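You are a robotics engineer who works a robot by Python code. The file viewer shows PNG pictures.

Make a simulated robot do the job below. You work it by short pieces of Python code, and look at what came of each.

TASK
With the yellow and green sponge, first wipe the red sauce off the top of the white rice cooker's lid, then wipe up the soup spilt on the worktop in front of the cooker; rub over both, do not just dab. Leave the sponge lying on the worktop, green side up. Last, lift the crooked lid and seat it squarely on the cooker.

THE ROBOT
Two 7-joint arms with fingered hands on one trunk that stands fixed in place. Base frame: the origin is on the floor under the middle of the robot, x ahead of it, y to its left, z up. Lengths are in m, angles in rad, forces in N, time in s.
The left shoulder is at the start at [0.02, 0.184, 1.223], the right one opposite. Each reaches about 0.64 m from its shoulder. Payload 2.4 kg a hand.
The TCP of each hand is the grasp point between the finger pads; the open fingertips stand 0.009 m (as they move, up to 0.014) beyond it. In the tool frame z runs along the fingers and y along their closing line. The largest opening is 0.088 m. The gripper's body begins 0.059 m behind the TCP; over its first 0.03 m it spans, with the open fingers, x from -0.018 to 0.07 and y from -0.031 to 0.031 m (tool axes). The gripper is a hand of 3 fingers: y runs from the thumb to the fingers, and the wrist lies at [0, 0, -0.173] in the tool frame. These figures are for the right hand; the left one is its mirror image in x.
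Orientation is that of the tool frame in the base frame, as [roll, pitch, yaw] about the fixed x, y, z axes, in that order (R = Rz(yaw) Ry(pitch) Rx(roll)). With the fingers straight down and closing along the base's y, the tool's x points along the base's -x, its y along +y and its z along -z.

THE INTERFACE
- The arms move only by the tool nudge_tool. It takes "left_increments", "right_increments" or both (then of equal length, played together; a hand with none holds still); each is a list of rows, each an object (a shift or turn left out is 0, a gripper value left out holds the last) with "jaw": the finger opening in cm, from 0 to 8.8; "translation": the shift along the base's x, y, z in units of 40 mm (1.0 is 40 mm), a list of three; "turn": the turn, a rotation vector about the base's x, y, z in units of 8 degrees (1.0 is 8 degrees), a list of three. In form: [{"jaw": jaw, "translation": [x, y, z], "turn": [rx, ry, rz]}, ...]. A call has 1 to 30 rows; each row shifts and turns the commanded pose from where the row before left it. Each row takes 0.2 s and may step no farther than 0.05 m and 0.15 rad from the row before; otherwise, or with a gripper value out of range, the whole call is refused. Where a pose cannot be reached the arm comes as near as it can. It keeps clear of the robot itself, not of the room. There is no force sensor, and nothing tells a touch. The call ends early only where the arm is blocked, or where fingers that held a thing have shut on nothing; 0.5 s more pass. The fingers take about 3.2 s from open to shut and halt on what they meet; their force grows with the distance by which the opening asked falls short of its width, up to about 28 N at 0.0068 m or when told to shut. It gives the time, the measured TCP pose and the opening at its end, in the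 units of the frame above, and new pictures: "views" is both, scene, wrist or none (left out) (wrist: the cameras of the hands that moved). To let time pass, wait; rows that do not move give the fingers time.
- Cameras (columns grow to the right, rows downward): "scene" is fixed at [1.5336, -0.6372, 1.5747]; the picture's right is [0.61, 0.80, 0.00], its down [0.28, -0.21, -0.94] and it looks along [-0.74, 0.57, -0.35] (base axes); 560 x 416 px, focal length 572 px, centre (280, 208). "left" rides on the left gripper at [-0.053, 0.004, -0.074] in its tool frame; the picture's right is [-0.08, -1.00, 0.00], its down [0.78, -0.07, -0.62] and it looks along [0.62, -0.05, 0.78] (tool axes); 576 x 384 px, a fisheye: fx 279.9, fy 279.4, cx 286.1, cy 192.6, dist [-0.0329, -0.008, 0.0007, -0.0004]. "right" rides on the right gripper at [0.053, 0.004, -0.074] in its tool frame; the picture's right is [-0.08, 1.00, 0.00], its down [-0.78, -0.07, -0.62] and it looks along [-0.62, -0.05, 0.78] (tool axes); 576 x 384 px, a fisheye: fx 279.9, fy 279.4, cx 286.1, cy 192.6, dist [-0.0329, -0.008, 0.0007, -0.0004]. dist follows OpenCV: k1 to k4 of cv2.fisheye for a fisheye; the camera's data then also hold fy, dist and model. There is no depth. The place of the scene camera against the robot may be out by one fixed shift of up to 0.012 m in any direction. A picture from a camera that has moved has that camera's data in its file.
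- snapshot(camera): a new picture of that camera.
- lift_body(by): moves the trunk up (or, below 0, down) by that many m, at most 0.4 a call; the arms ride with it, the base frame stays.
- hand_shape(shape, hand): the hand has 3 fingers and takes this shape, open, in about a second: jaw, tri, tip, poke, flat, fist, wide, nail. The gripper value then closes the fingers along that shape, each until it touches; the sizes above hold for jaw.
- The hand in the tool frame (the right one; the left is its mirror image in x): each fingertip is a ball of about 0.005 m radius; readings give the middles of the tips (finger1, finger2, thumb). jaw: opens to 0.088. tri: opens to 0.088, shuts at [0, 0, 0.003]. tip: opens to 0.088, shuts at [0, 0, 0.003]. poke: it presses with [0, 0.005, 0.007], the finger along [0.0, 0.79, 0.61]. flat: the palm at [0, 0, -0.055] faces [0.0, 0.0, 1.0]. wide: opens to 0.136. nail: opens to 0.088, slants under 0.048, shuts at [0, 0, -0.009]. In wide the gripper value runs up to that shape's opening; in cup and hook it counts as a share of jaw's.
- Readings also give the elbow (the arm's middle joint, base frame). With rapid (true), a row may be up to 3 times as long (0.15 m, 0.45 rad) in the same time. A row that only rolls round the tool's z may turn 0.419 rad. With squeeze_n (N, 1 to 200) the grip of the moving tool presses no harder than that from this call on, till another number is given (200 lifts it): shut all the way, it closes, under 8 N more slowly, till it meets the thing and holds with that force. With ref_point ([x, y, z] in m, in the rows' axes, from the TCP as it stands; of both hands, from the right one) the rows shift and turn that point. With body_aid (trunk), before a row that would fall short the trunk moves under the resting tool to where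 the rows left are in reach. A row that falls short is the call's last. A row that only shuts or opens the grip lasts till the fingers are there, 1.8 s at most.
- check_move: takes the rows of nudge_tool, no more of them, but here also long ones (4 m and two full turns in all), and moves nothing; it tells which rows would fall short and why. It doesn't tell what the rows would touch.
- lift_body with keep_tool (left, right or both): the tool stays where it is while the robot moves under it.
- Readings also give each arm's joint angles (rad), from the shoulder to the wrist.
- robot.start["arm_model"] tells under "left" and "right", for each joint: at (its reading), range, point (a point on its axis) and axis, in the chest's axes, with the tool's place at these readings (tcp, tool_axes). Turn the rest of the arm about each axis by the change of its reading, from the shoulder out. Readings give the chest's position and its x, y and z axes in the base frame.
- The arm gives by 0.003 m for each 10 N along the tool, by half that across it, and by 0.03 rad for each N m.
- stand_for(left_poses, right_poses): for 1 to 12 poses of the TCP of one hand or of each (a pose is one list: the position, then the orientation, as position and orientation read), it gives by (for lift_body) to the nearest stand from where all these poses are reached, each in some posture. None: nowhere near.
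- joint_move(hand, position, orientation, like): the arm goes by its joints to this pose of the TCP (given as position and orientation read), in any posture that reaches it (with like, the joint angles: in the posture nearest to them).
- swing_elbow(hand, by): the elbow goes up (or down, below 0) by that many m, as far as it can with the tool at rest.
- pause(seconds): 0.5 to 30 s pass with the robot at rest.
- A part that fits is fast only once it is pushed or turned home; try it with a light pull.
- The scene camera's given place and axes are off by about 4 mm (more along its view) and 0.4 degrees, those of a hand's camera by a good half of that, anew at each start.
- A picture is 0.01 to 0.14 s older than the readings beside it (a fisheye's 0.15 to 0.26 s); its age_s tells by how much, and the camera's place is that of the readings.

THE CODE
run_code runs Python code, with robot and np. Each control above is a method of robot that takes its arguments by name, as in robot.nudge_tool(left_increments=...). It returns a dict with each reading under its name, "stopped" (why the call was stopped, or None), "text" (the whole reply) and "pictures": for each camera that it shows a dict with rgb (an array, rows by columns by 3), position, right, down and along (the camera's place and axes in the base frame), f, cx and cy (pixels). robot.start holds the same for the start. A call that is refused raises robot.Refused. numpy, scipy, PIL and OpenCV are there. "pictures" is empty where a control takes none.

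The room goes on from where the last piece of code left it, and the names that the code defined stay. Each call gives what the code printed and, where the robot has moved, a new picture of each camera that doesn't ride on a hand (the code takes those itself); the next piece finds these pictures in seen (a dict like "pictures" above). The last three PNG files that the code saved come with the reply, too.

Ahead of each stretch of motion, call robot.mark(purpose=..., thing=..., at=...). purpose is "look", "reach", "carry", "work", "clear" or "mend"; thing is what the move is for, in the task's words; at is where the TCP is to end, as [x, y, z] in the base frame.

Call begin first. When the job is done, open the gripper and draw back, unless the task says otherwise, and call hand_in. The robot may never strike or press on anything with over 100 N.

Request:
begin()

```text
The code runs in /workdir/runs/start0.
time_s: 0.0
left_position: [0.2958, 0.3306, 1.2689]
left_orientation: [-3.141, 0.0, 3.14]
left_opening: 0.0879
left_shape: jaw
left_fingertips: [[-0.0083, 0.0486, 0.0025], [0.0084, 0.0491, 0.0037], [-0.0002, -0.0498, 0.003]]
left_joint angles: [2.845, 0.03, -0.604, 1.442, 0.145, -1.438, 0.963]
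left_elbow: [0.1093, 0.2069, 1.4426]
right_position: [0.3261, 0.0167, 1.266]
right_orientation: [-3.14, 0.001, -3.141]
right_opening: 0.0879
right_shape: jaw
right_fingertips: [[0.0071, 0.0484, 0.0042], [-0.0073, 0.0496, 0.0039], [0.0002, -0.0494, 0.0037]]
right_joint angles: [2.569, -0.147, 0.822, 1.045, -0.321, -1.588, -0.796]
right_elbow: [0.163, -0.131, 1.411]
trunk travel left (down, up): [-0.436, 0.394]
chest position: [-0.0001, -0.0012, 1.224]
chest axes: [[1.0, 0.0, -0.0002], [0.0, 1.0, -0.0001], [0.0002, 0.0001, 1.0]]
at 0 s; pictures: scene
```

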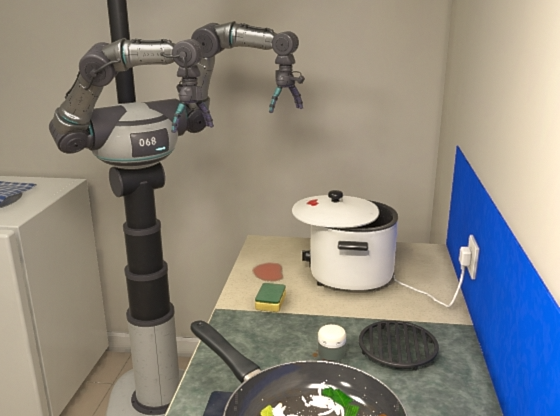

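```python
from PIL import Image
import json
print(robot.start.keys())
print(robot.start['arm_model'])
P={}
for c in ['scene','left','right']:
    r=robot.snapshot(camera=c)
    p=r['pictures'][c];P[c]=p
    print(c,{k:v for k,v in p.items() if k!='rgb'})
    im=Image.fromarray(p['rgb']); 
    im.resize((im.width*2,im.height*2),Image.LANCZOS).save(f'{c}0.png')
```

```text
dict_keys(['stopped', 'text', 'time_s', 'left_position', 'left_orientation', 'left_opening', 'left_shape', 'left_fingertips', 'left_joint angles', 'left_elbow', 'right_position', 'right_orientation', 'right_opening', 'right_shape', 'right_fingertips', 'right_joint angles', 'right_elbow', 'trunk travel left (down, up)', 'chest position', 'chest axes', 'pictures', 'arm_model'])
{'left': {'at': [2.84436, 0.02897, -0.60301, 1.44164, 0.14521, -1.43885, 0.96307], 'range': [[-1.15192, 2.96706], [-0.40143, 2.56563], [-2.56563, 2.56563], [0.03491, 2.51327], [-2.86234, 2.86234], [-2.00713, 2.00713], [-3.00197, 3.00197]], 'point': [[0.0197, 0.1231, 0.0002], [0.0197, 0.1842, 0.0003], [0.0407, 0.1863, 0.0688], [0.1102, 0.2059, 0.2222], [0.1727, 0.2448, 0.2386], [0.2949, 0.3297, 0.2189], [0.2949, 0.3297, 0.1639]], 'axis': [[0.0, -1.0, -0.0001], [-0.9562, 0.0, 0.2927], [-0.2926, -0.0288, -0.9558], [-0.5493, 0.8232, 0.1433], [-0.8139, -0.566, 0.1314], [0.5709, -0.821, 0.0001], [-0.0003, 0.0, 1.0]], 'slides': [False, False, False, False, False, False, False], 'tcp': [0.2949, 0.3297, 0.0458], 'tool_axes': [[-1.0, 0.0001, -0.0003], [0.0001, 1.0, 0.0], [0.0003, 0.0, -1.0]]}, 'right': {'at': [2.56825, -0.14608, 0.82205, 1.04598, -0.32079, -1.58877, -0.7957], 'range': [[-1.15192, 2.96706], [-0.40143, 2.56563], [-2.56563, 2.56563], [0.03491, 2.51327], [-2.86234, 2.86234], [-2.00713, 2.00713], [-3.00197, 3.00197]], 'point': [[0.0197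, -0.1233, 0.0002], [0.0197, -0.1844, 0.0002], [0.0582, -0.174, 0.0599], [0.1615, -0.1307, 0.187], [0.2174, -0.0874, 0.2133], [0.3245, 0.0177, 0.2163], [0.3246, 0.0177, 0.1613]], 'axis': [[0.0, -1.0, -0.0001], [0.8402, 0.0001, -0.5422], [0.5364, 0.1454, 0.8313], [-0.6692, 0.6735, 0.314], [0.7138, 0.7001, 0.0197], [0.7002, -0.714, 0.0013], [0.002, 0.0002, -1.0]], 'slides': [False, False, False, False, False, False, False], 'tcp': [0.3249, 0.0177, 0.0432], 'tool_axes': [[-1.0, -0.0005, -0.002], [-0.0005, 1.0, 0.0002], [0.002, 0.0002, -1.0]]}}
scene {'position': array([ 1.5336, -0.6372,  1.5747]), 'right': array([0.6061, 0.7954, 0.    ]), 'down': array([ 0.2796, -0.213 , -0.9362]), 'along': array([-0.7447,  0.5674, -0.3515]), 'f': 571.5, 'cx': 280.0, 'cy': 208.0, 'age_s': 0.122}
left {'position': array([0.3491, 0.3345, 1.3427]), 'right': array([ 8.610e-02, -9.963e-01,  5.000e-04]), 'down': array([-0.781 , -0.0671,  0.6209]), 'along': array([-0.6186, -0.0538, -0.7839]), 'f': 279.9, 'cx': 286.1, 'cy': 192.6, 'fy': 279.4, 'dist': array([-0.0329, -0.008 ,  0.0007, -0.0004]), 'model': 'fisheye', 'age_s': 0.16}
right {'position': array([0.2723, 0.0206, 1.3396]), 'right': array([ 0.0844,  0.9964, -0.001 ]), 'down': array([ 0.78  , -0.0654,  0.6224]), 'along': array([ 0.6201, -0.0533, -0.7827]), 'f': 279.9, 'cx': 286.1, 'cy': 192.6, 'fy': 279.4, 'dist': array([-0.0329, -0.008 ,  0.0007, -0.0004]), 'model': 'fisheye', 'age_s': 0.196}
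at 0 s; pictures: scene0.png, left0.png, right0.png
```

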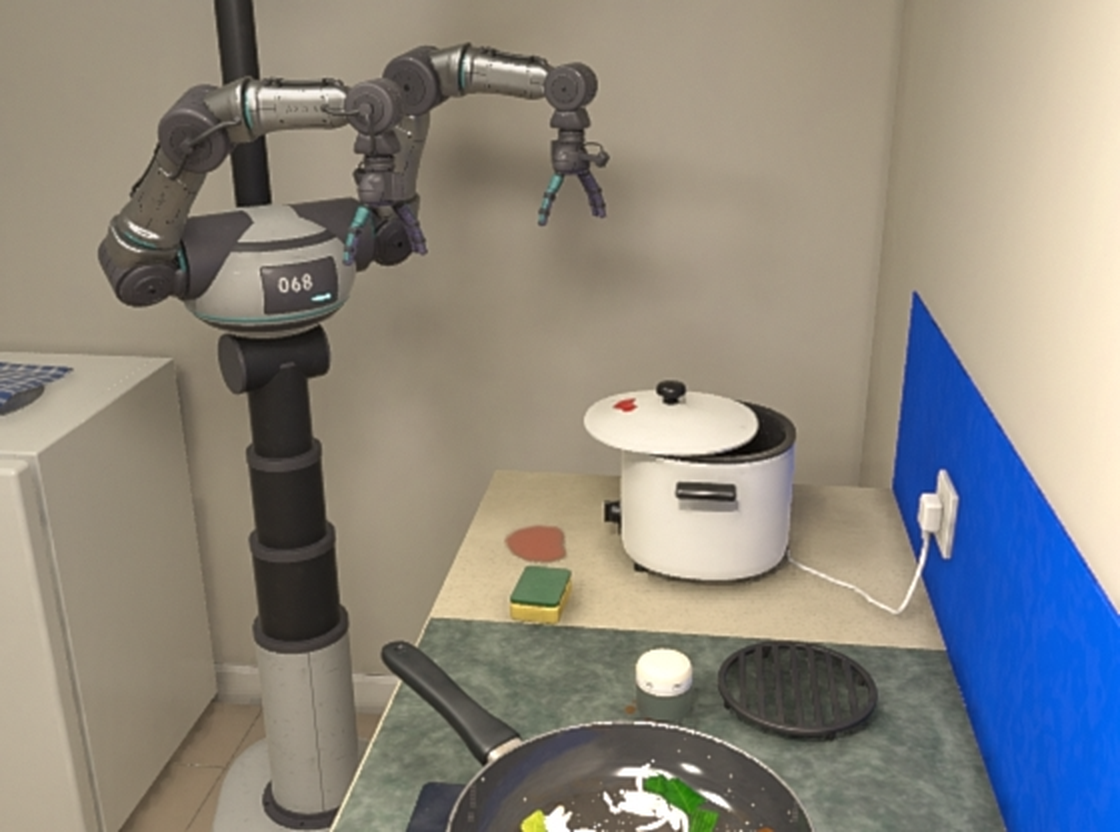

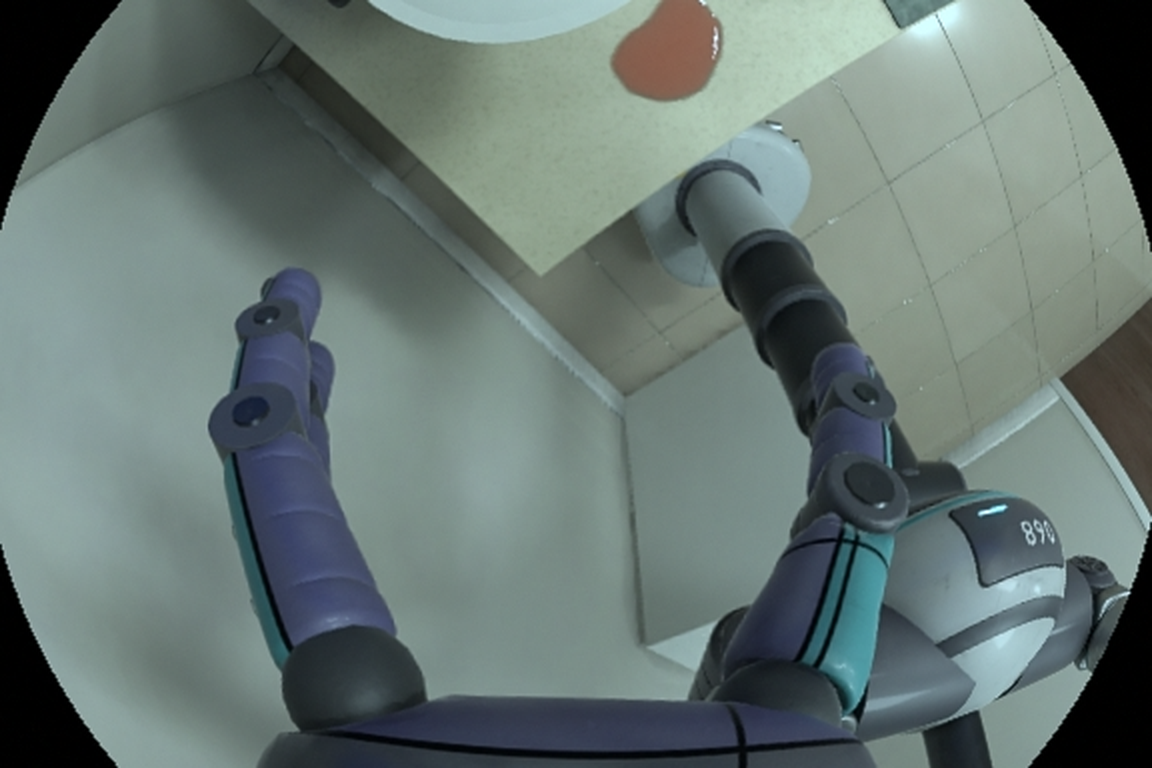

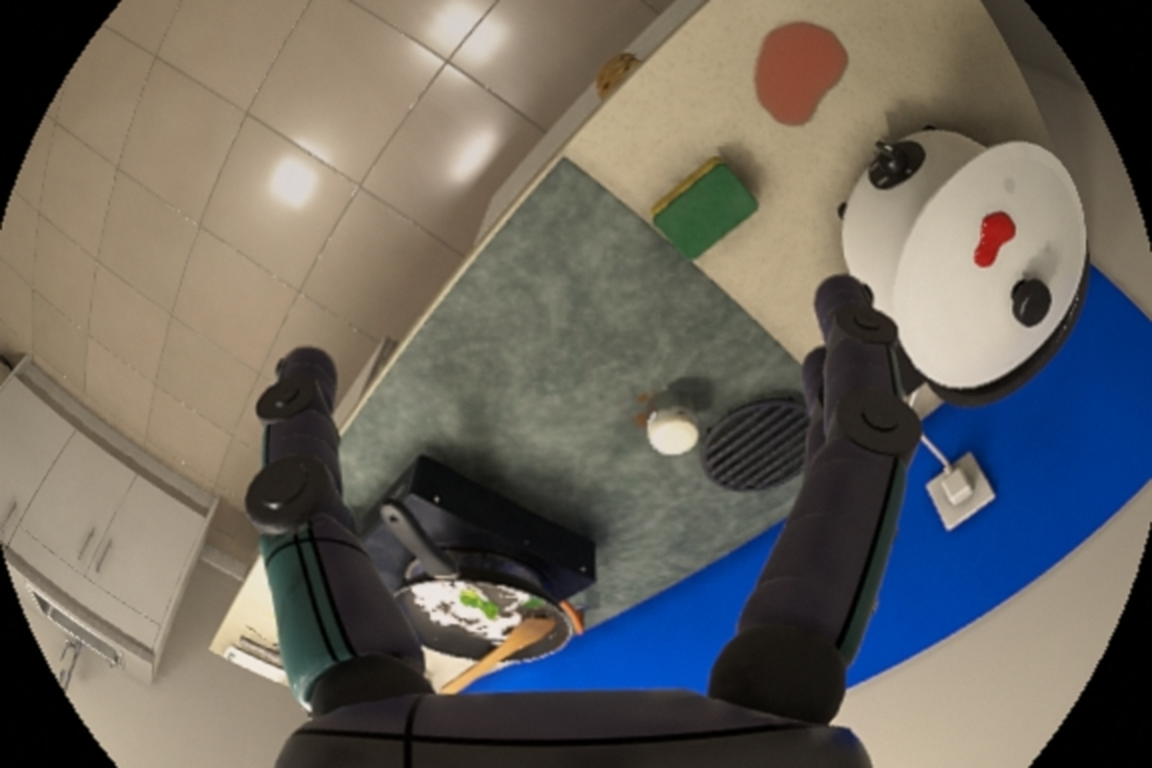

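```python
import cv2
from scipy.spatial.transform import Rotation as Rot
def ray(p,u,v):
    if p.get('model')=='fisheye':
        x=(u-p['cx'])/p['f'];y=(v-p['cy'])/p['fy'];td=np.hypot(x,y);k=p['dist'];t=td
        for i in range(20):
            t=t-(t*(1+k[0]*t**2+k[1]*t**4+k[2]*t**6+k[3]*t**8)-td)/(1+3*k[0]*t**2+5*k[1]*t**4+7*k[2]*t**6+9*k[3]*t**8)
        s=np.sin(t)/max(td,1e-9);d=np.array([x*s,y*s,np.cos(t)])
    else:
        d=np.array([(u-p['cx'])/p['f'],(v-p['cy'])/p['f'],1]);d/=np.linalg.norm(d)
    return np.array(p['position']),d[0]*np.array(p['right'])+d[1]*np.array(p['down'])+d[2]*np.array(p['along'])
def proj(p,X):
    X=np.asarray(X,float);d=X-p['position'];x=d@p['right'];y=d@p['down'];z=d@p['along']
    if p.get('model')=='fisheye':
        r=np.hypot(x,y);t=np.arctan2(r,z);k=p['dist'];td=t*(1+k[0]*t**2+k[1]*t**4+k[2]*t**6+k[3]*t**8)
        return np.stack([p['cx']+p['f']*td*x/(r+1e-12),p['cy']+p['fy']*td*y/(r+1e-12)],-1)
    return np.stack([p['cx']+p['f']*x/z,p['cy']+p['f']*y/z],-1)
def tri(*obs):
    A=np.zeros((3,3));b=np.zeros(3);rs=[]
    for p,u,v in obs:
        o,d=ray(p,u,v);M=np.eye(3)-np.outer(d,d);A+=M;b+=M@o;rs.append((o,M))
    X=np.linalg.solve(A,b);return X.round(4),[round(float(np.linalg.norm(M@(X-o))),4) for o,M in rs]
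def onz(p,u,v,z):
    o,d=ray(p,u,v);return o+d*(z-o[2])/d[2]
from PIL import ImageDraw
def crop(p,box,s,name,step=10,marks=None):
    im=Image.fromarray(p['rgb']).crop(box);im=im.resize((im.width*s,im.height*s),Image.BICUBIC)
    d=ImageDraw.Draw(im)
    for u in range((box[0]//step+1)*step,box[2],step):
        x=(u-box[0]+.5)*s;d.line([x,0,x,8],fill='cyan');d.text((x+2,8),str(u),fill='cyan')
    for v in range((box[1]//step+1)*step,box[3],step):
        y=(v-box[1]+.5)*s;d.line([0,y,8,y],fill='cyan');d.text((10,y-5),str(v),fill='cyan')
    for u in range((box[0]//step+1)*step,box[2],step):
        for v in range((box[1]//step+1)*step,box[3],step):
            x=(u-box[0]+.5)*s;y=(v-box[1]+.5)*s;d.rectangle([x-1,y-1,x,y],fill='cyan')
    if marks is not None:
        for u,v in marks:
            x=(u-box[0]+.5)*s;y=(v-box[1]+.5)*s;d.ellipse([x-1.5,y-1.5,x+1.5,y+1.5],fill='magenta')
    im.save(name)
crop(P['scene'],(240,175,410,320),7,'a.png')
crop(P['right'],(310,0,560,220),5,'b.png')
```

```text
at 0 s; pictures: a.png, b.png
```

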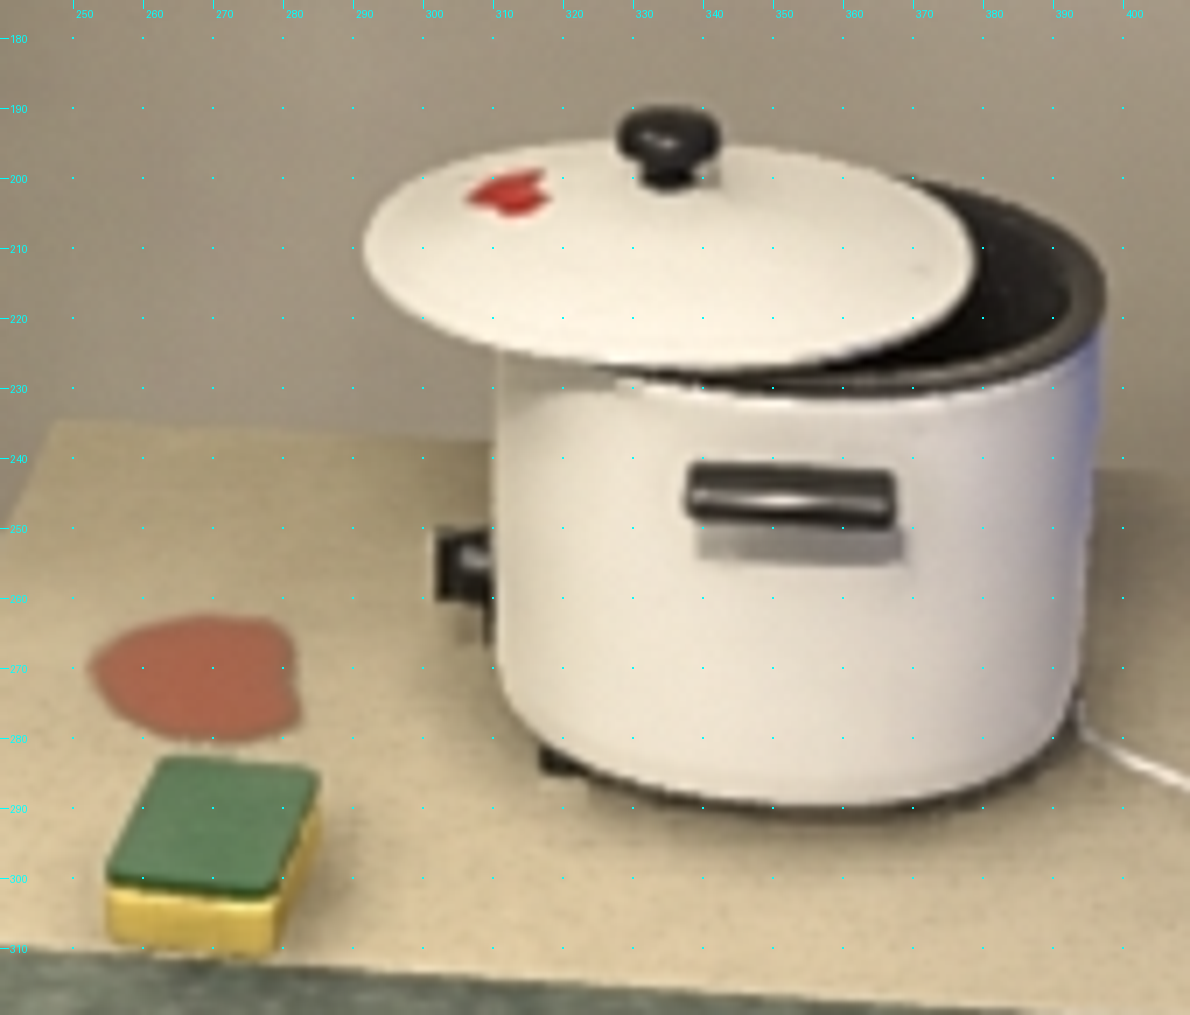

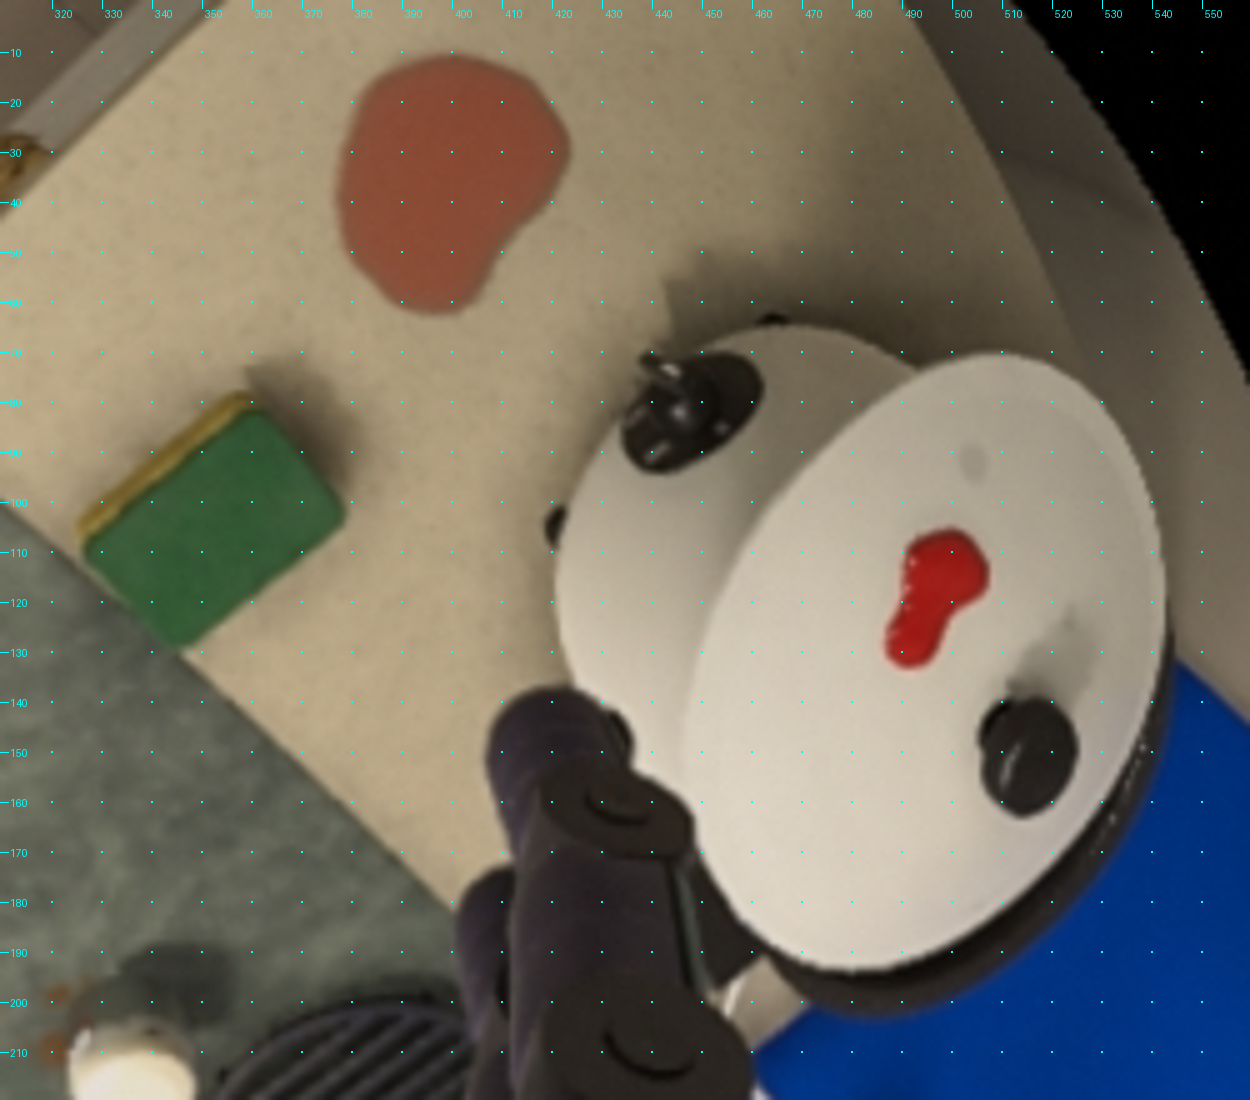

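```python
S,Rr,L=P['scene'],P['right'],P['left']
print('soup',tri((S,267.5,271),(Rr,398,35),(L,333,25)))
print('knob',tri((S,335.2,193.5),(Rr,515.5,150.8)))
print('sauce',tri((S,312.5,202.3),(Rr,497,118)))
# sponge top corners
print(tri((S,262,282.5),(Rr,360,80.5)))
print(tri((S,285.5,284.5),(Rr,379.5,102.5)))
print(tri((S,279,301.8),(Rr,345.5,130.5)))
print(tri((S,254.3,299.5),(Rr,325.5,109)))
print('worktop corner',tri((S,247,234.5),(L,270,137.5)))
print('seam front',tri((S,215,309),(Rr,281.5,78),(L,450.5,14.5)))
print('seam front LR',tri((Rr,281.5,78),(L,450.5,14.5)))
print('seam front SR',tri((S,215,309),(Rr,281.5,78)))
st=robot.start
for h in ['left','right']:
    R=Rot.from_euler('xyz',st[h+'_orientation']).as_matrix()
    for t in st[h+'_fingertips']:
        X=np.array(st[h+'_position'])+R@np.array(t);print(h,proj(S,X),proj(P[h],X))
m=[]
for h in ['left','right']:
    R=Rot.from_euler('xyz',st[h+'_orientation']).as_matrix()
    for t in st[h+'_fingertips']:
        m.append(proj(S,np.array(st[h+'_position'])+R@np.array(t)))
crop(S,(150,50,320,150),7,'a.png',marks=m)
```

```text
soup (array([0.3248, 0.239 , 0.8128]), [0.0052, 0.0088, 0.0078])
knob (array([0.4496, 0.3725, 1.0563]), [0.0083, 0.0083])
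sauce (array([0.4064, 0.3296, 1.03  ]), [0.0061, 0.0061])
(array([0.4155, 0.1483, 0.8463]), [0.0049, 0.0049])
(array([0.4618, 0.1906, 0.845 ]), [0.0065, 0.0065])
(array([0.5216, 0.1234, 0.8437]), [0.0064, 0.0064])
(array([0.4726, 0.0828, 0.8432]), [0.0051, 0.0051])
worktop corner (array([0.0761, 0.3412, 0.8204]), [0.0053, 0.0053])
seam front (array([0.4129, 0.0049, 0.8145]), [0.003, 0.0059, 0.0044])
seam front LR (array([ 0.4164, -0.0014,  0.7968]), [0.0015, 0.0015])
seam front SR (array([0.4115, 0.0033, 0.8165]), [0.004, 0.004])
left [302.59390811 111.03322008] [144.12061566 147.80356466]
left [298.97349102 110.52851396] [152.48582262 184.54037999]
left [272.63774754 114.96055969] [416.93271024 185.84021751]
right [208.17616428 128.65432583] [424.91564032 149.6715106 ]
right [211.60369895 129.49642812] [420.89673631 182.97569188]
right [173.84554719 134.44472637] [156.77806409 185.30111057]
at 0 s; pictures: a.png
```

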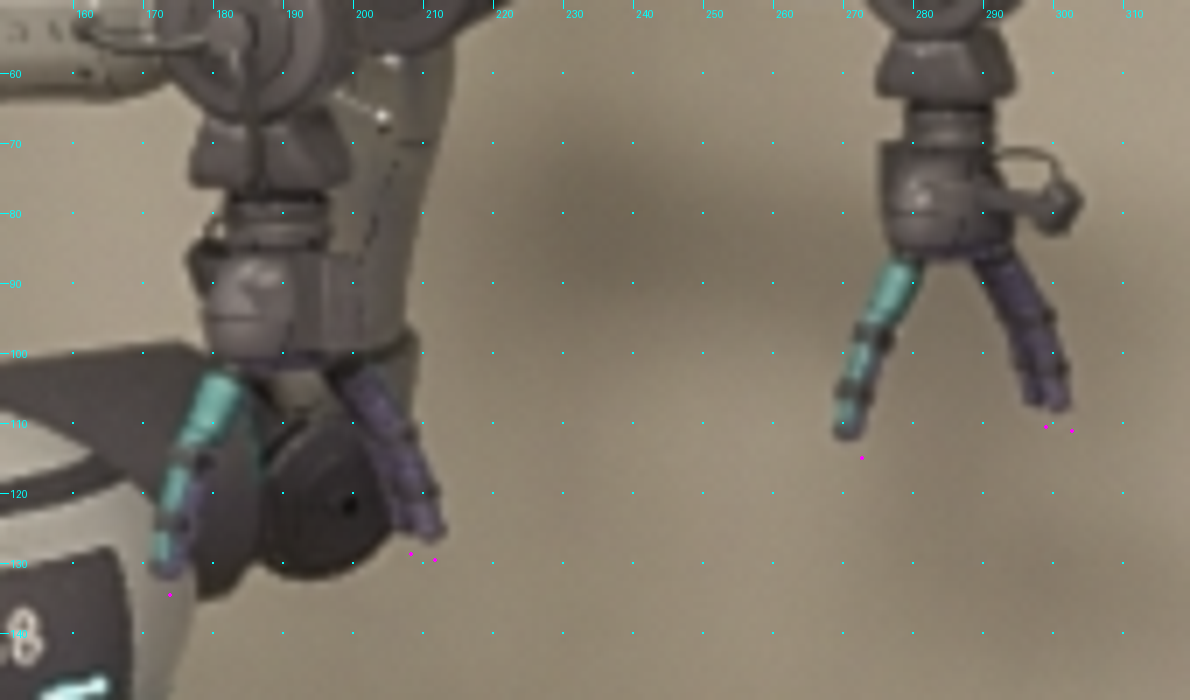

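```python
from scipy.optimize import least_squares
def adj(p,x):
    q=dict(p);B=np.stack([p['right'],p['down'],p['along']],1)
    q['position']=p['position']+B@x[:3];B2=B@Rot.from_rotvec(x[3:]).as_matrix()
    q['right'],q['down'],q['along']=B2.T;return q
def redmask(p,box):
    a=p['rgb'].astype(float);m=((a[...,0]-a[...,1])/(a.sum(-1)+1)>0.13)
    mm=np.zeros_like(m);mm[box[1]:box[3],box[0]:box[2]]=m[box[1]:box[3],box[0]:box[2]];return mm
for p,b in [(S,(248,255,290,282)),(Rr,(370,5,430,68)),(L,(300,0,370,60))]:
    m=redmask(p,b);v,u=np.nonzero(m);print(u.mean(),v.mean(),m.sum())
crop(L,(250,0,490,150),5,'a.png')
crop(S,(190,225,480,370),4,'b.png')
crop(Rr,(260,60,520,290),4,'c.png')
```

```text
268.2054794520548 271.44931506849315 365
398.4060196560197 34.67260442260442 1628
332.3107049608355 28.093994778067884 383
at 0 s; pictures: a.png, b.png, c.png
```

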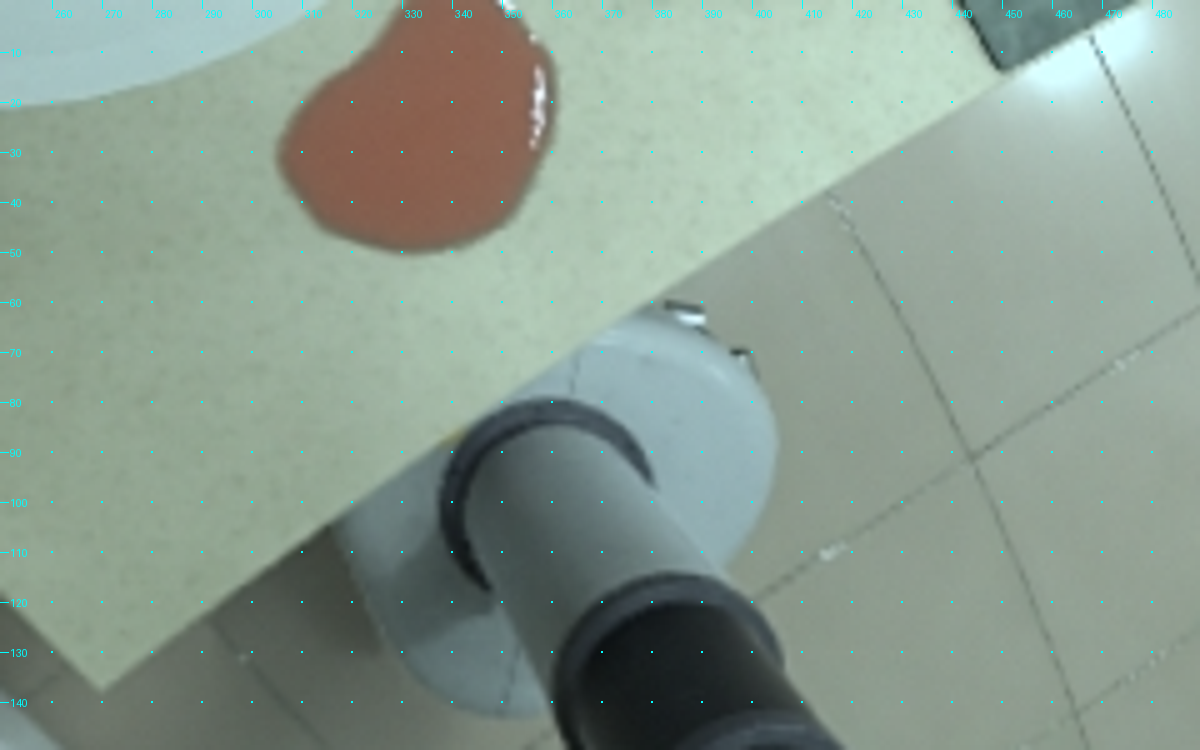

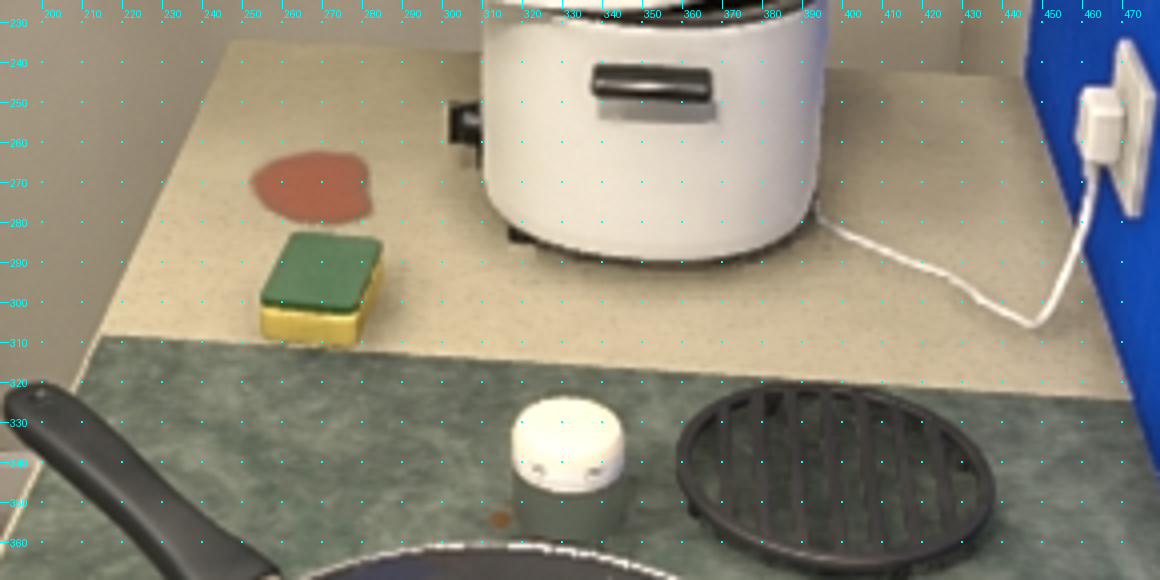

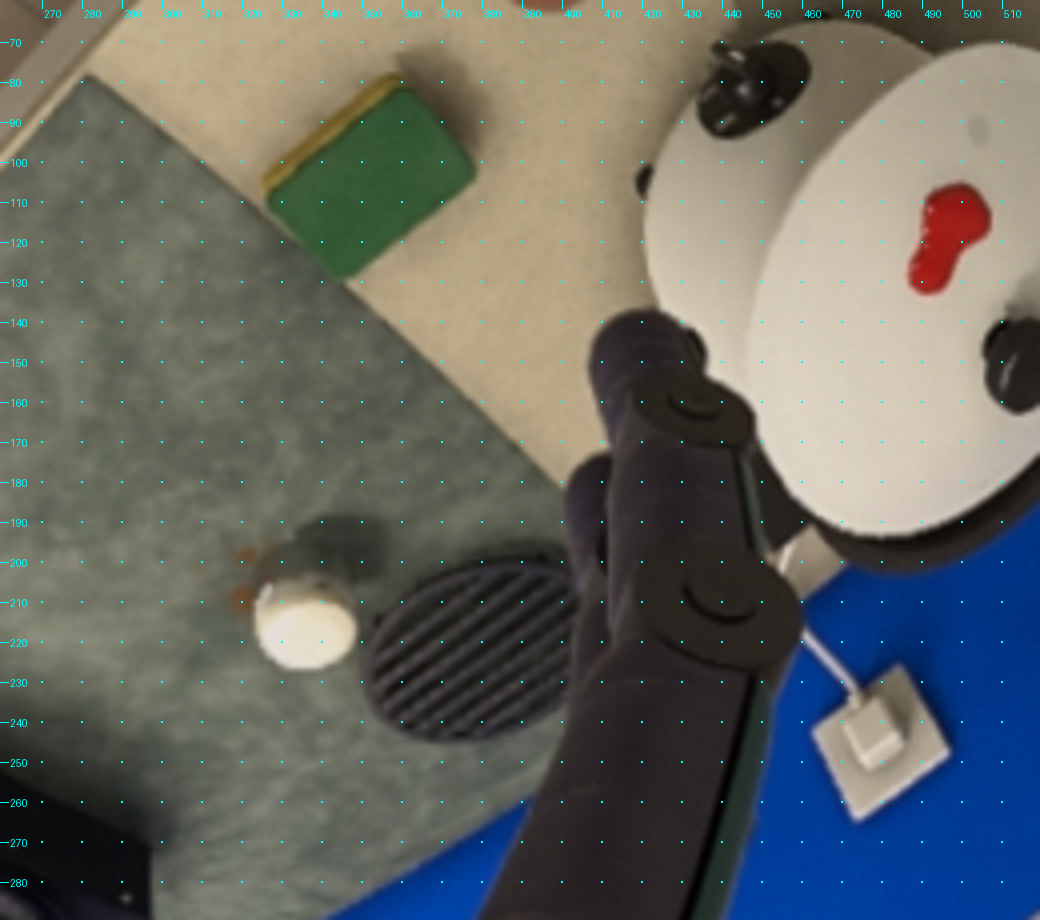

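```python
pts={
'soup':[('S',268.2,271.3),('R',398.6,34.9),('L',335,24)],
'corner':[('S',247,234.5),('L',270,137.7)],
'seam':[('S',215,308.3),('R',281,77.7),('L',450,14.2)],
'knob':[('S',335.2,193.8),('R',515.5,150.8)],
'sauce':[('S',312.5,202.3),('R',497,118)],
's1':[('S',262,282.5),('R',360,80.5)],
's2':[('S',285.5,284.5),('R',379.5,102.5)],
's3':[('S',279,301.5),('R',345.5,130.5)],
's4':[('S',254.3,299.3),('R',325.5,109)],
'shk':[('S',331.3,331.5),('R',336,218)],
'sockTL':[('S',470.7,234.3),('R',497.5,247.5)],
'sockTR':[('S',477.8,246.5),('R',473.5,265)],
'panhole':[('S',199.3,323.4),('R',195.7,260.5)],
}
tips=[]
for h in ['left','right']:
    R=Rot.from_euler('xyz',st[h+'_orientation']).as_matrix()
    for t in st[h+'_fingertips']: tips.append(np.array(st[h+'_position'])+R@np.array(t))
tobs=[(300.7,106.6),(297.3,106.2),(270.6,110.5),(207.8,124.3),(211.2,125),(173.5,130.1)]
names=list(pts);C0={'S':S,'R':Rr,'L':L}
X0=np.concatenate([tri(*[(C0[c],u,v) for c,u,v in pts[n]])[0] for n in names])
def res(x):
    C={c:adj(C0[c],x[6*i:6*i+6]) for i,c in enumerate('SRL')}
    X=x[18:].reshape(-1,3);r=[]
    for n,Xi in zip(names,X):
        for c,u,v in pts[n]: r+=list((proj(C[c],Xi)-[u,v])/0.7)
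    for t,o in zip(tips,tobs): r+=list((proj(C['S'],t)-o)/0.6)
    r+=list(x[:3]/[.007,.007,.01])+list(x[3:6]/.006)
    for i in (1,2): r+=list(x[6*i:6*i+3]/.0025)+list(x[6*i+3:6*i+6]/.004)
    r+=[(X[0,2]-X[1,2])/.001,(X[0,2]-X[2,2])/.001]+list((X[5:9,2]-X[5:9,2].mean())/.001)
    return np.array(r)
o=least_squares(res,np.r_[np.zeros(18),X0],loss='soft_l1')
print(o.x[:18].reshape(3,6).round(4),np.abs(o.fun).max(),o.cost)
for n,X in zip(names,o.x[18:].reshape(-1,3)):print(n,X.round(4))
cal={'scene':o.x[:6],'right':o.x[6:12],'left':o.x[12:18]}
Sc,Rc,Lc=adj(S,cal['scene']),adj(Rr,cal['right']),adj(L,cal['left'])
print(o.fun.round(1))
```

```text
[[-0.0027  0.0098 -0.0134 -0.0028  0.0032  0.0068]
 [ 0.0018  0.0012 -0.0008 -0.0034  0.0047  0.001 ]
 [ 0.0008  0.0005  0.0006 -0.0014  0.0008 -0.0002]] 1.4034981512847144 6.836434425514449
soup [0.328  0.2399 0.8027]
corner [0.069  0.3434 0.8027]
seam [0.4158 0.0025 0.803 ]
knob [0.4539 0.3803 1.0457]
sauce [0.4101 0.3373 1.0195]
s1 [0.4202 0.1519 0.8313]
s2 [0.4672 0.1944 0.8311]
s3 [0.5282 0.1253 0.8311]
s4 [0.4786 0.084  0.8309]
shk [0.7454 0.1062 0.8606]
sockTL [0.7838 0.5438 0.9933]
sockTR [0.8433 0.4856 0.9954]
panhole [ 0.7212 -0.2082  0.9918]
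[ 0.1 -0.8  0.1  0.1  0.2 -0.   0.4  0.1  0.2  0.2 -0.3  0.5  0.1  0.
 -0.3  0.  -0.2  0.3  0.2  0.1  0.4 -0.5 -0.3 -0.1  0.4  0.2 -0.2 -0.2
 -0.3  0.1  0.2  0.1 -0.4  0.2  0.3  0.1 -0.  -0.4 -0.1  0.1 -0.2  0.1
  0.2  0.1  0.2 -0.4 -0.4 -0.3 -0.3  0.6  0.7  0.5  0.2 -0.  -0.2 -0.1
  0.3 -0.1 -0.1 -0.2  1.   0.1 -0.5 -0.1 -0.5  0.1  0.1 -0.  -0.4  1.4
 -1.3 -0.5  0.5  1.1  0.7  0.5 -0.3 -0.9  1.2  0.3  0.3  0.2  0.2 -0.3
  0.2 -0.   0.  -0.3  0.2 -0.   0.  -0.2]
at 0 s; pictures: none, as the robot has not moved
```

```python
crop(S,(285,183,405,240),10,'a.png',step=5)
crop(Rr,(435,60,555,210),7,'b.png')
crop(L,(150,0,330,50),6,'c.png')
```

```text
at 0 s; pictures: a.png, b.png, c.png
```

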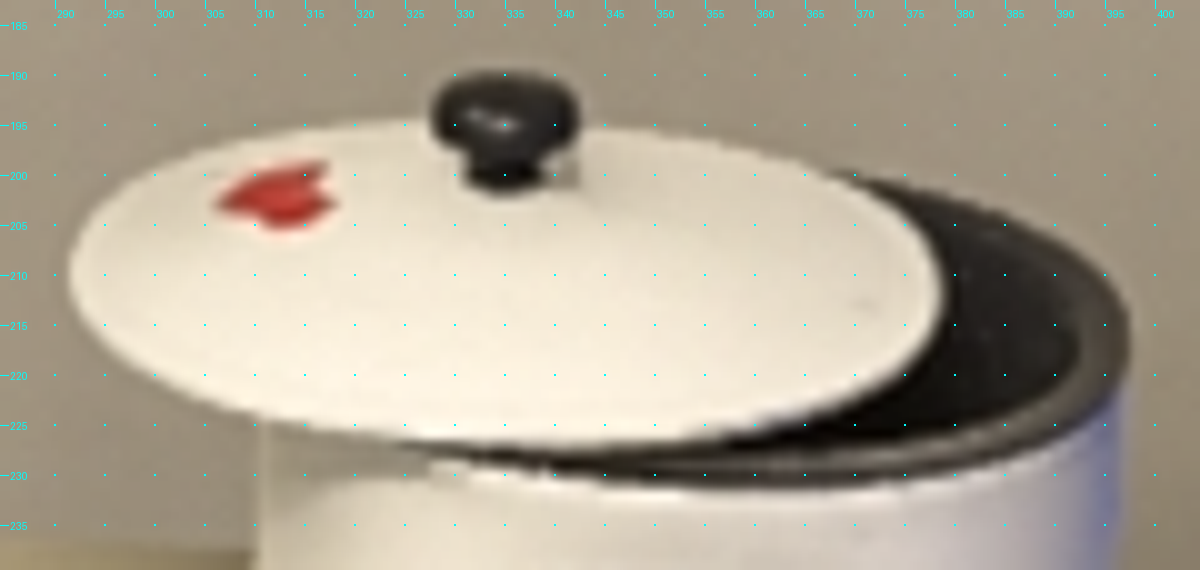

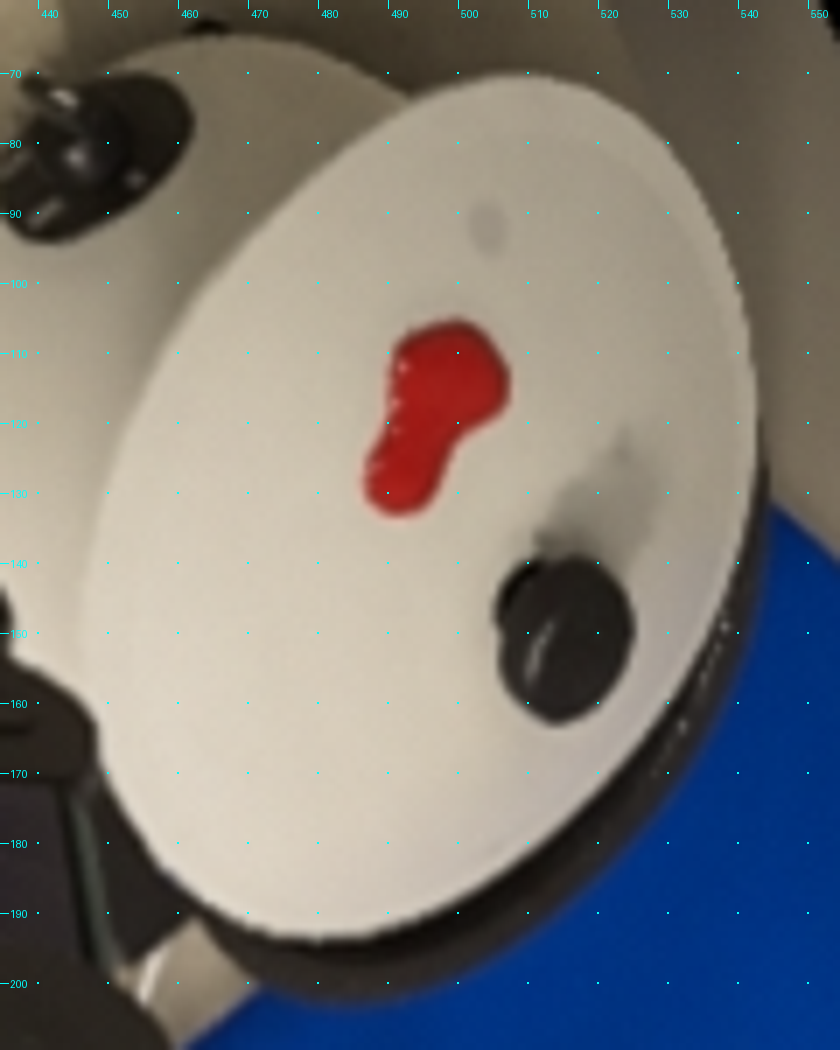

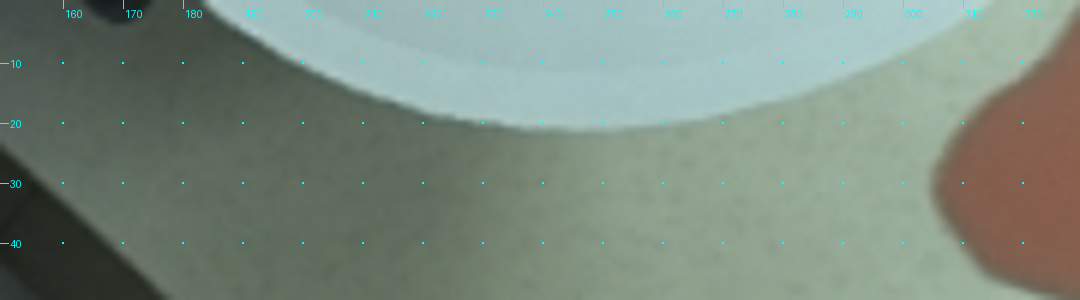

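```python
def circ_res(x,obs,level=False):
    c=x[:3];rad=x[3];n=np.array([0,0,1.]) if level else np.array([x[4],x[5],1.]);n/=np.linalg.norm(n);r=[]
    e1=np.cross([0,1,0],n);e1/=np.linalg.norm(e1);e2=np.cross(n,e1)
    a=np.linspace(0,2*np.pi,721);C=c+rad*(np.outer(np.cos(a),e1)+np.outer(np.sin(a),e2))
    for p,uv in obs:
        Q=proj(p,C)
        for q in uv:
            i=np.argmin(((Q[:-1]-q)**2).sum(1));t=Q[i+1]-Q[i];t/=np.linalg.norm(t);d=np.array(q)-Q[i];r.append(t[0]*d[1]-t[1]*d[0])
    return np.array(r)
lidS=[(291.3,210),(295,216.7),(300,220.3),(310,224.3),(325,226.7),(340,227.4),(350,226.8),(360,225),(370,221.5),(376,217.2),(378.8,211.5),(375,204),(295,202.8)]
lidR=[(510,70),(520,72),(530,79.5),(540,101),(542.7,120),(540,140),(530,160.5),(520,172),(510,180.7),(500,187.8),(490,192.3),(480,193.7),(470,192.3),(460,186),(450,172),(446.3,150),(450,127.5),(460,105),(470,93),(480,83.5),(490,75.5),(500,71.3)]
lidL=[(184,0),(200,10.7),(220,17.8),(240,21),(260,20.5),(280,16.5),(300,8.2),(314,0)]
o1=least_squares(circ_res,[.45,.38,1.0,.12,0,0],args=([(Sc,lidS),(Rc,lidR),(Lc,lidL)],));print(o1.x.round(4),o1.fun.round(1))
rimS=[(375,200.5),(385,204.3),(392,208.3),(397.5,216)]
rimS2=[(395,223),(390,226.3),(380,229.7),(370,231.2),(360,231.7),(350,231.3),(340,230)]
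rimR=[(544.3,130),(540,154),(530,173.5),(520,185.3),(510,193.8),(500,200),(490,203),(480,203),(470,199.5),(464,192)]
o2=least_squares(circ_res,[.48,.42,.99,.12],args=([(Sc,rimS+rimS2),(Rc,rimR)],True));print(o2.x.round(4),o2.fun.round(1))
botS=[(313,278),(320,283),(330,286.7),(340,288.5),(350,289.5),(360,289.7),(370,288.7),(380,286.2),(390,279.5)]
botR=[(470,64.3),(480,66.3),(490,71.5),(460,65.2),(450,69),(430,86.5),(424,98),(420.6,115)]
o3=least_squares(circ_res,[.48,.42,.82,.12],args=([(Sc,botS),(Rc,botR)],True));print(o3.x.round(4),o3.fun.round(1))
```

```text
[ 0.4546  0.3813  1.0006  0.1232  0.0093 -0.01  ] [-0.3  0.4  0.8  1.1  0.7  0.7  0.6  0.4  0.  -0.6 -0.9  0.1 -0.2  0.7
  1.1  0.5 -1.1 -0.2  0.7  0.4 -0.4 -0.6  0.3  1.   1.   0.8 -0.4 -0.6
 -0.3 -0.   0.  -1.2 -1.5 -0.3  0.2 -2.4 -0.4  0.7  1.5  1.7  1.1 -0.5
 -1.6]
[0.4931 0.42   0.9895 0.1229] [ 0.9 -0.  -0.7 -1.9 -0.4  0.2  0.6  0.7  0.7  0.7  0.6  0.3  0.3  0.3
  0.2  0.3  0.9  0.9  0.4  0.1 -1.6]
[0.4912 0.4207 0.8162 0.1224] [ 1.3  1.3  0.9  0.3  0.   0.  -0.  -0.1 -1.2 -0.5  0.5  2.1 -1.1 -1.4
 -0.3  0.1 -0.2]
at 0 s; pictures: none, as the robot has not moved
```

```python
def ell(x,n=721):
    c=x[:3];a_,b_,yaw=x[3:6];nn=np.array([0,0,1.]) if len(x)<8 else np.array([x[6],x[7],1.]);nn/=np.linalg.norm(nn)
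    e1=np.array([np.cos(yaw),np.sin(yaw),0]);e1-=nn*(e1@nn);e1/=np.linalg.norm(e1);e2=np.cross(nn,e1)
    a=np.linspace(0,2*np.pi,n);return c+a_*np.outer(np.cos(a),e1)+b_*np.outer(np.sin(a),e2)
def ell_res(x,obs):
    C=ell(x);r=[]
    for p,uv in obs:
        Q=proj(p,C)
        for q in uv:
            i=np.argmin(((Q[:-1]-q)**2).sum(1));t=Q[i+1]-Q[i];t/=np.linalg.norm(t);d=np.array(q)-Q[i];r.append(t[0]*d[1]-t[1]*d[0])
    return np.array(r)
o1=least_squares(ell_res,[.45,.38,1.0,.13,.12,-.8,0,0],args=([(Sc,lidS),(Rc,lidR),(Lc,lidL)],));print(o1.x.round(4),o1.fun.round(1))
o2=least_squares(ell_res,[.49,.42,.99,.13,.12,-.8],args=([(Sc,rimS+rimS2),(Rc,rimR)],));print(o2.x.round(4),o2.fun.round(1))
o3=least_squares(ell_res,[.49,.42,.82,.13,.12,-.8],args=([(Sc,botS),(Rc,botR)],));print(o3.x.round(4),o3.fun.round(1))
def top(p,z,xr,yr,res=0.0005,name=None,marks=None,grid=0.05):
    xs=np.arange(xr[1],xr[0],-res);ys=np.arange(yr[1],yr[0],-res)
    Y,X=np.meshgrid(ys,xs);Z=z(X,Y) if callable(z) else np.full_like(X,z)
    uv=proj(p,np.stack([X,Y,Z],-1)).astype(np.float32)
    a=cv2.remap(p['rgb'],uv[...,0],uv[...,1],cv2.INTER_CUBIC)
    if name:
        im=Image.fromarray(a);d=ImageDraw.Draw(im)
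        for x in np.arange(np.ceil(xr[0]/grid)*grid,xr[1],grid):
            for y in np.arange(np.ceil(yr[0]/grid)*grid,yr[1],grid):
                u=(yr[1]-y)/res;v=(xr[1]-x)/res;d.ellipse([u-1.5,v-1.5,u+1.5,v+1.5],fill='cyan');d.text((u+3,v),f'{x:.2f},{y:.2f}',fill='cyan')
        if marks is not None:
            for m in marks:
                u=(yr[1]-m[1])/res;v=(xr[1]-m[0])/res;d.ellipse([u-1,v-1,u+1,v+1],fill='magenta')
        im.save(name)
    return a,X,Y
top(Rc,1.0,(.28,.66),(.2,.6),name='a.png',marks=ell(o1.x,73));
top(Rc,.803,(.2,.66),(0,.45),name='b.png');
```

```text
[ 0.4548  0.3788  1.0018  0.1248  0.1165 -0.0697  0.0188 -0.0534] [ 0.5  0.6  0.6  0.4 -0.4 -0.4 -0.4 -0.3 -0.1  0.2  0.6  0.6 -0.3  0.3
  0.6  0.2 -1.1 -0.1  0.8  0.3 -0.6 -1.  -0.3  0.4  0.4  0.2 -0.7 -0.3
  0.5  0.8  0.6 -0.8 -1.3 -0.4 -0.1 -0.7 -0.   0.1  0.5  0.6  0.5 -0.3
 -0.6]
[0.4861 0.4199 0.9895 0.1313 0.1222 0.0082] [ 0.7  0.2 -0.3 -1.5 -0.6 -0.2  0.4  0.6  0.8  0.9  0.9 -0.6  0.6  0.7
  0.5  0.4  0.7  0.5 -0.  -0.  -1.1]
[ 0.4868  0.4317  0.8106  0.131   0.116  -1.4538] [ 0.9  0.3 -0.1 -0.5 -0.4  0.   0.4  0.7 -0.4  0.  -0.1  0.1  0.  -0.3
 -0.2 -0.2 -0.2]
at 0 s; pictures: a.png, b.png
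```

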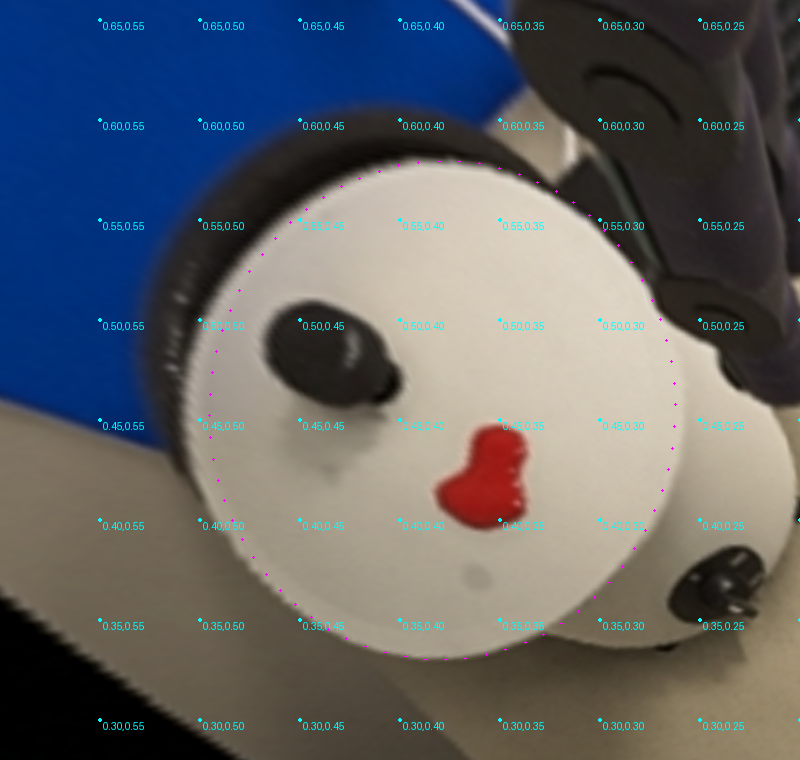

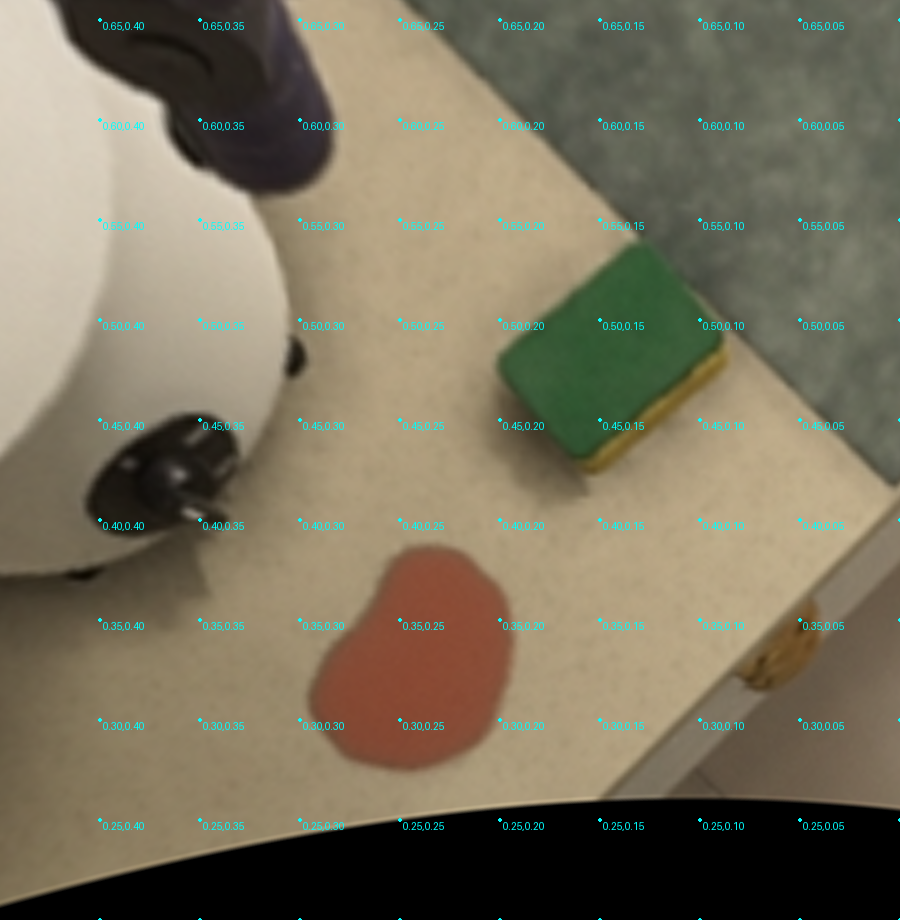

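```python
def Rtool(az,tilt,roll=0):
    # az: azimuth (deg) to which the fingers lean (camera side); tilt: lean from straight down
    R0=np.array([[-1,0,0],[0,1,0],[0,0,-1.]])
    return (Rot.from_euler('z',az,degrees=True)*Rot.from_euler('x',roll,degrees=True)*Rot.from_euler('y',-tilt,degrees=True)).as_matrix()@R0
def pose(p,R): return [float(v) for v in list(p)+list(Rot.from_matrix(R).as_euler('xyz'))]
print(Rtool(-49,20).round(3))
poses=[pose([.474,.139,.825],Rtool(-49,20)),pose([.395,.322,1.04],Rtool(45,33)),pose([.30,.21,.825],Rtool(45,20)),pose([.29,.28,.825],Rtool(45,20)),pose([.454,.38,1.045],Rtool(26,30)),pose([.493,.42,1.065],Rtool(26,30)),pose([.493,.42,1.03],Rtool(26,30))]
print(robot.stand_for(left_poses=poses)['text'])
for uv in [(312,200),(130,38),(220,118)]: print('wall foot',onz(Lc,*uv,0).round(3))
print('dial',tri((Sc,302,255),(Rc,439,71)))
LC=np.array([.4546,.381])
def dome(X,Y): 
    r=np.hypot(X-LC[0],Y-LC[1]);return 1.002+0.024*np.clip(1-(r/.112)**2,0,1)
a,X,Y=top(Rc,dome,(.31,.6),(.24,.52),res=.0003,name='a.png')
a=a.astype(float);m=((a[...,0]-a[...,1])/(a.sum(-1)+1)>0.2)
rr=np.hypot(X[m]-LC[0],Y[m]-LC[1]);an=np.degrees(np.arctan2(Y[m]-LC[1],X[m]-LC[0]))
print(X[m].mean(),Y[m].mean(),rr.min(),rr.max(),an.min(),an.max())
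top(Sc,dome,(.31,.6),(.24,.52),res=.0003,name='b.png');
for z in (1.02,1.025,1.03,1.035,1.05,1.055): print(z,proj(Sc,[*LC,z]))
```

```text
[[-0.616  0.755  0.224]
 [ 0.709  0.656 -0.258]
 [-0.342  0.    -0.94 ]]
by: None
wall foot [-0.759  0.073 -0.   ]
wall foot [0.227 1.125 0.   ]
wall foot [-0.244  0.63   0.   ]
dial (array([0.3885, 0.3147, 0.8524]), [0.003, 0.003])
0.41146119189513397 0.33820905840288057 0.006041522986778219 0.1667417764088727 -178.54978370917468 179.2747757008282
1.02 [335.14721936 202.74355785]
1.025 [335.19931675 201.05521928]
1.03 [335.25153043 199.36311199]
1.035 [335.30386079 197.66722332]
1.05 [335.4615559  192.55674194]
1.055 [335.51435693 190.84560034]
at 0 s; pictures: scene, a.png, b.png
```

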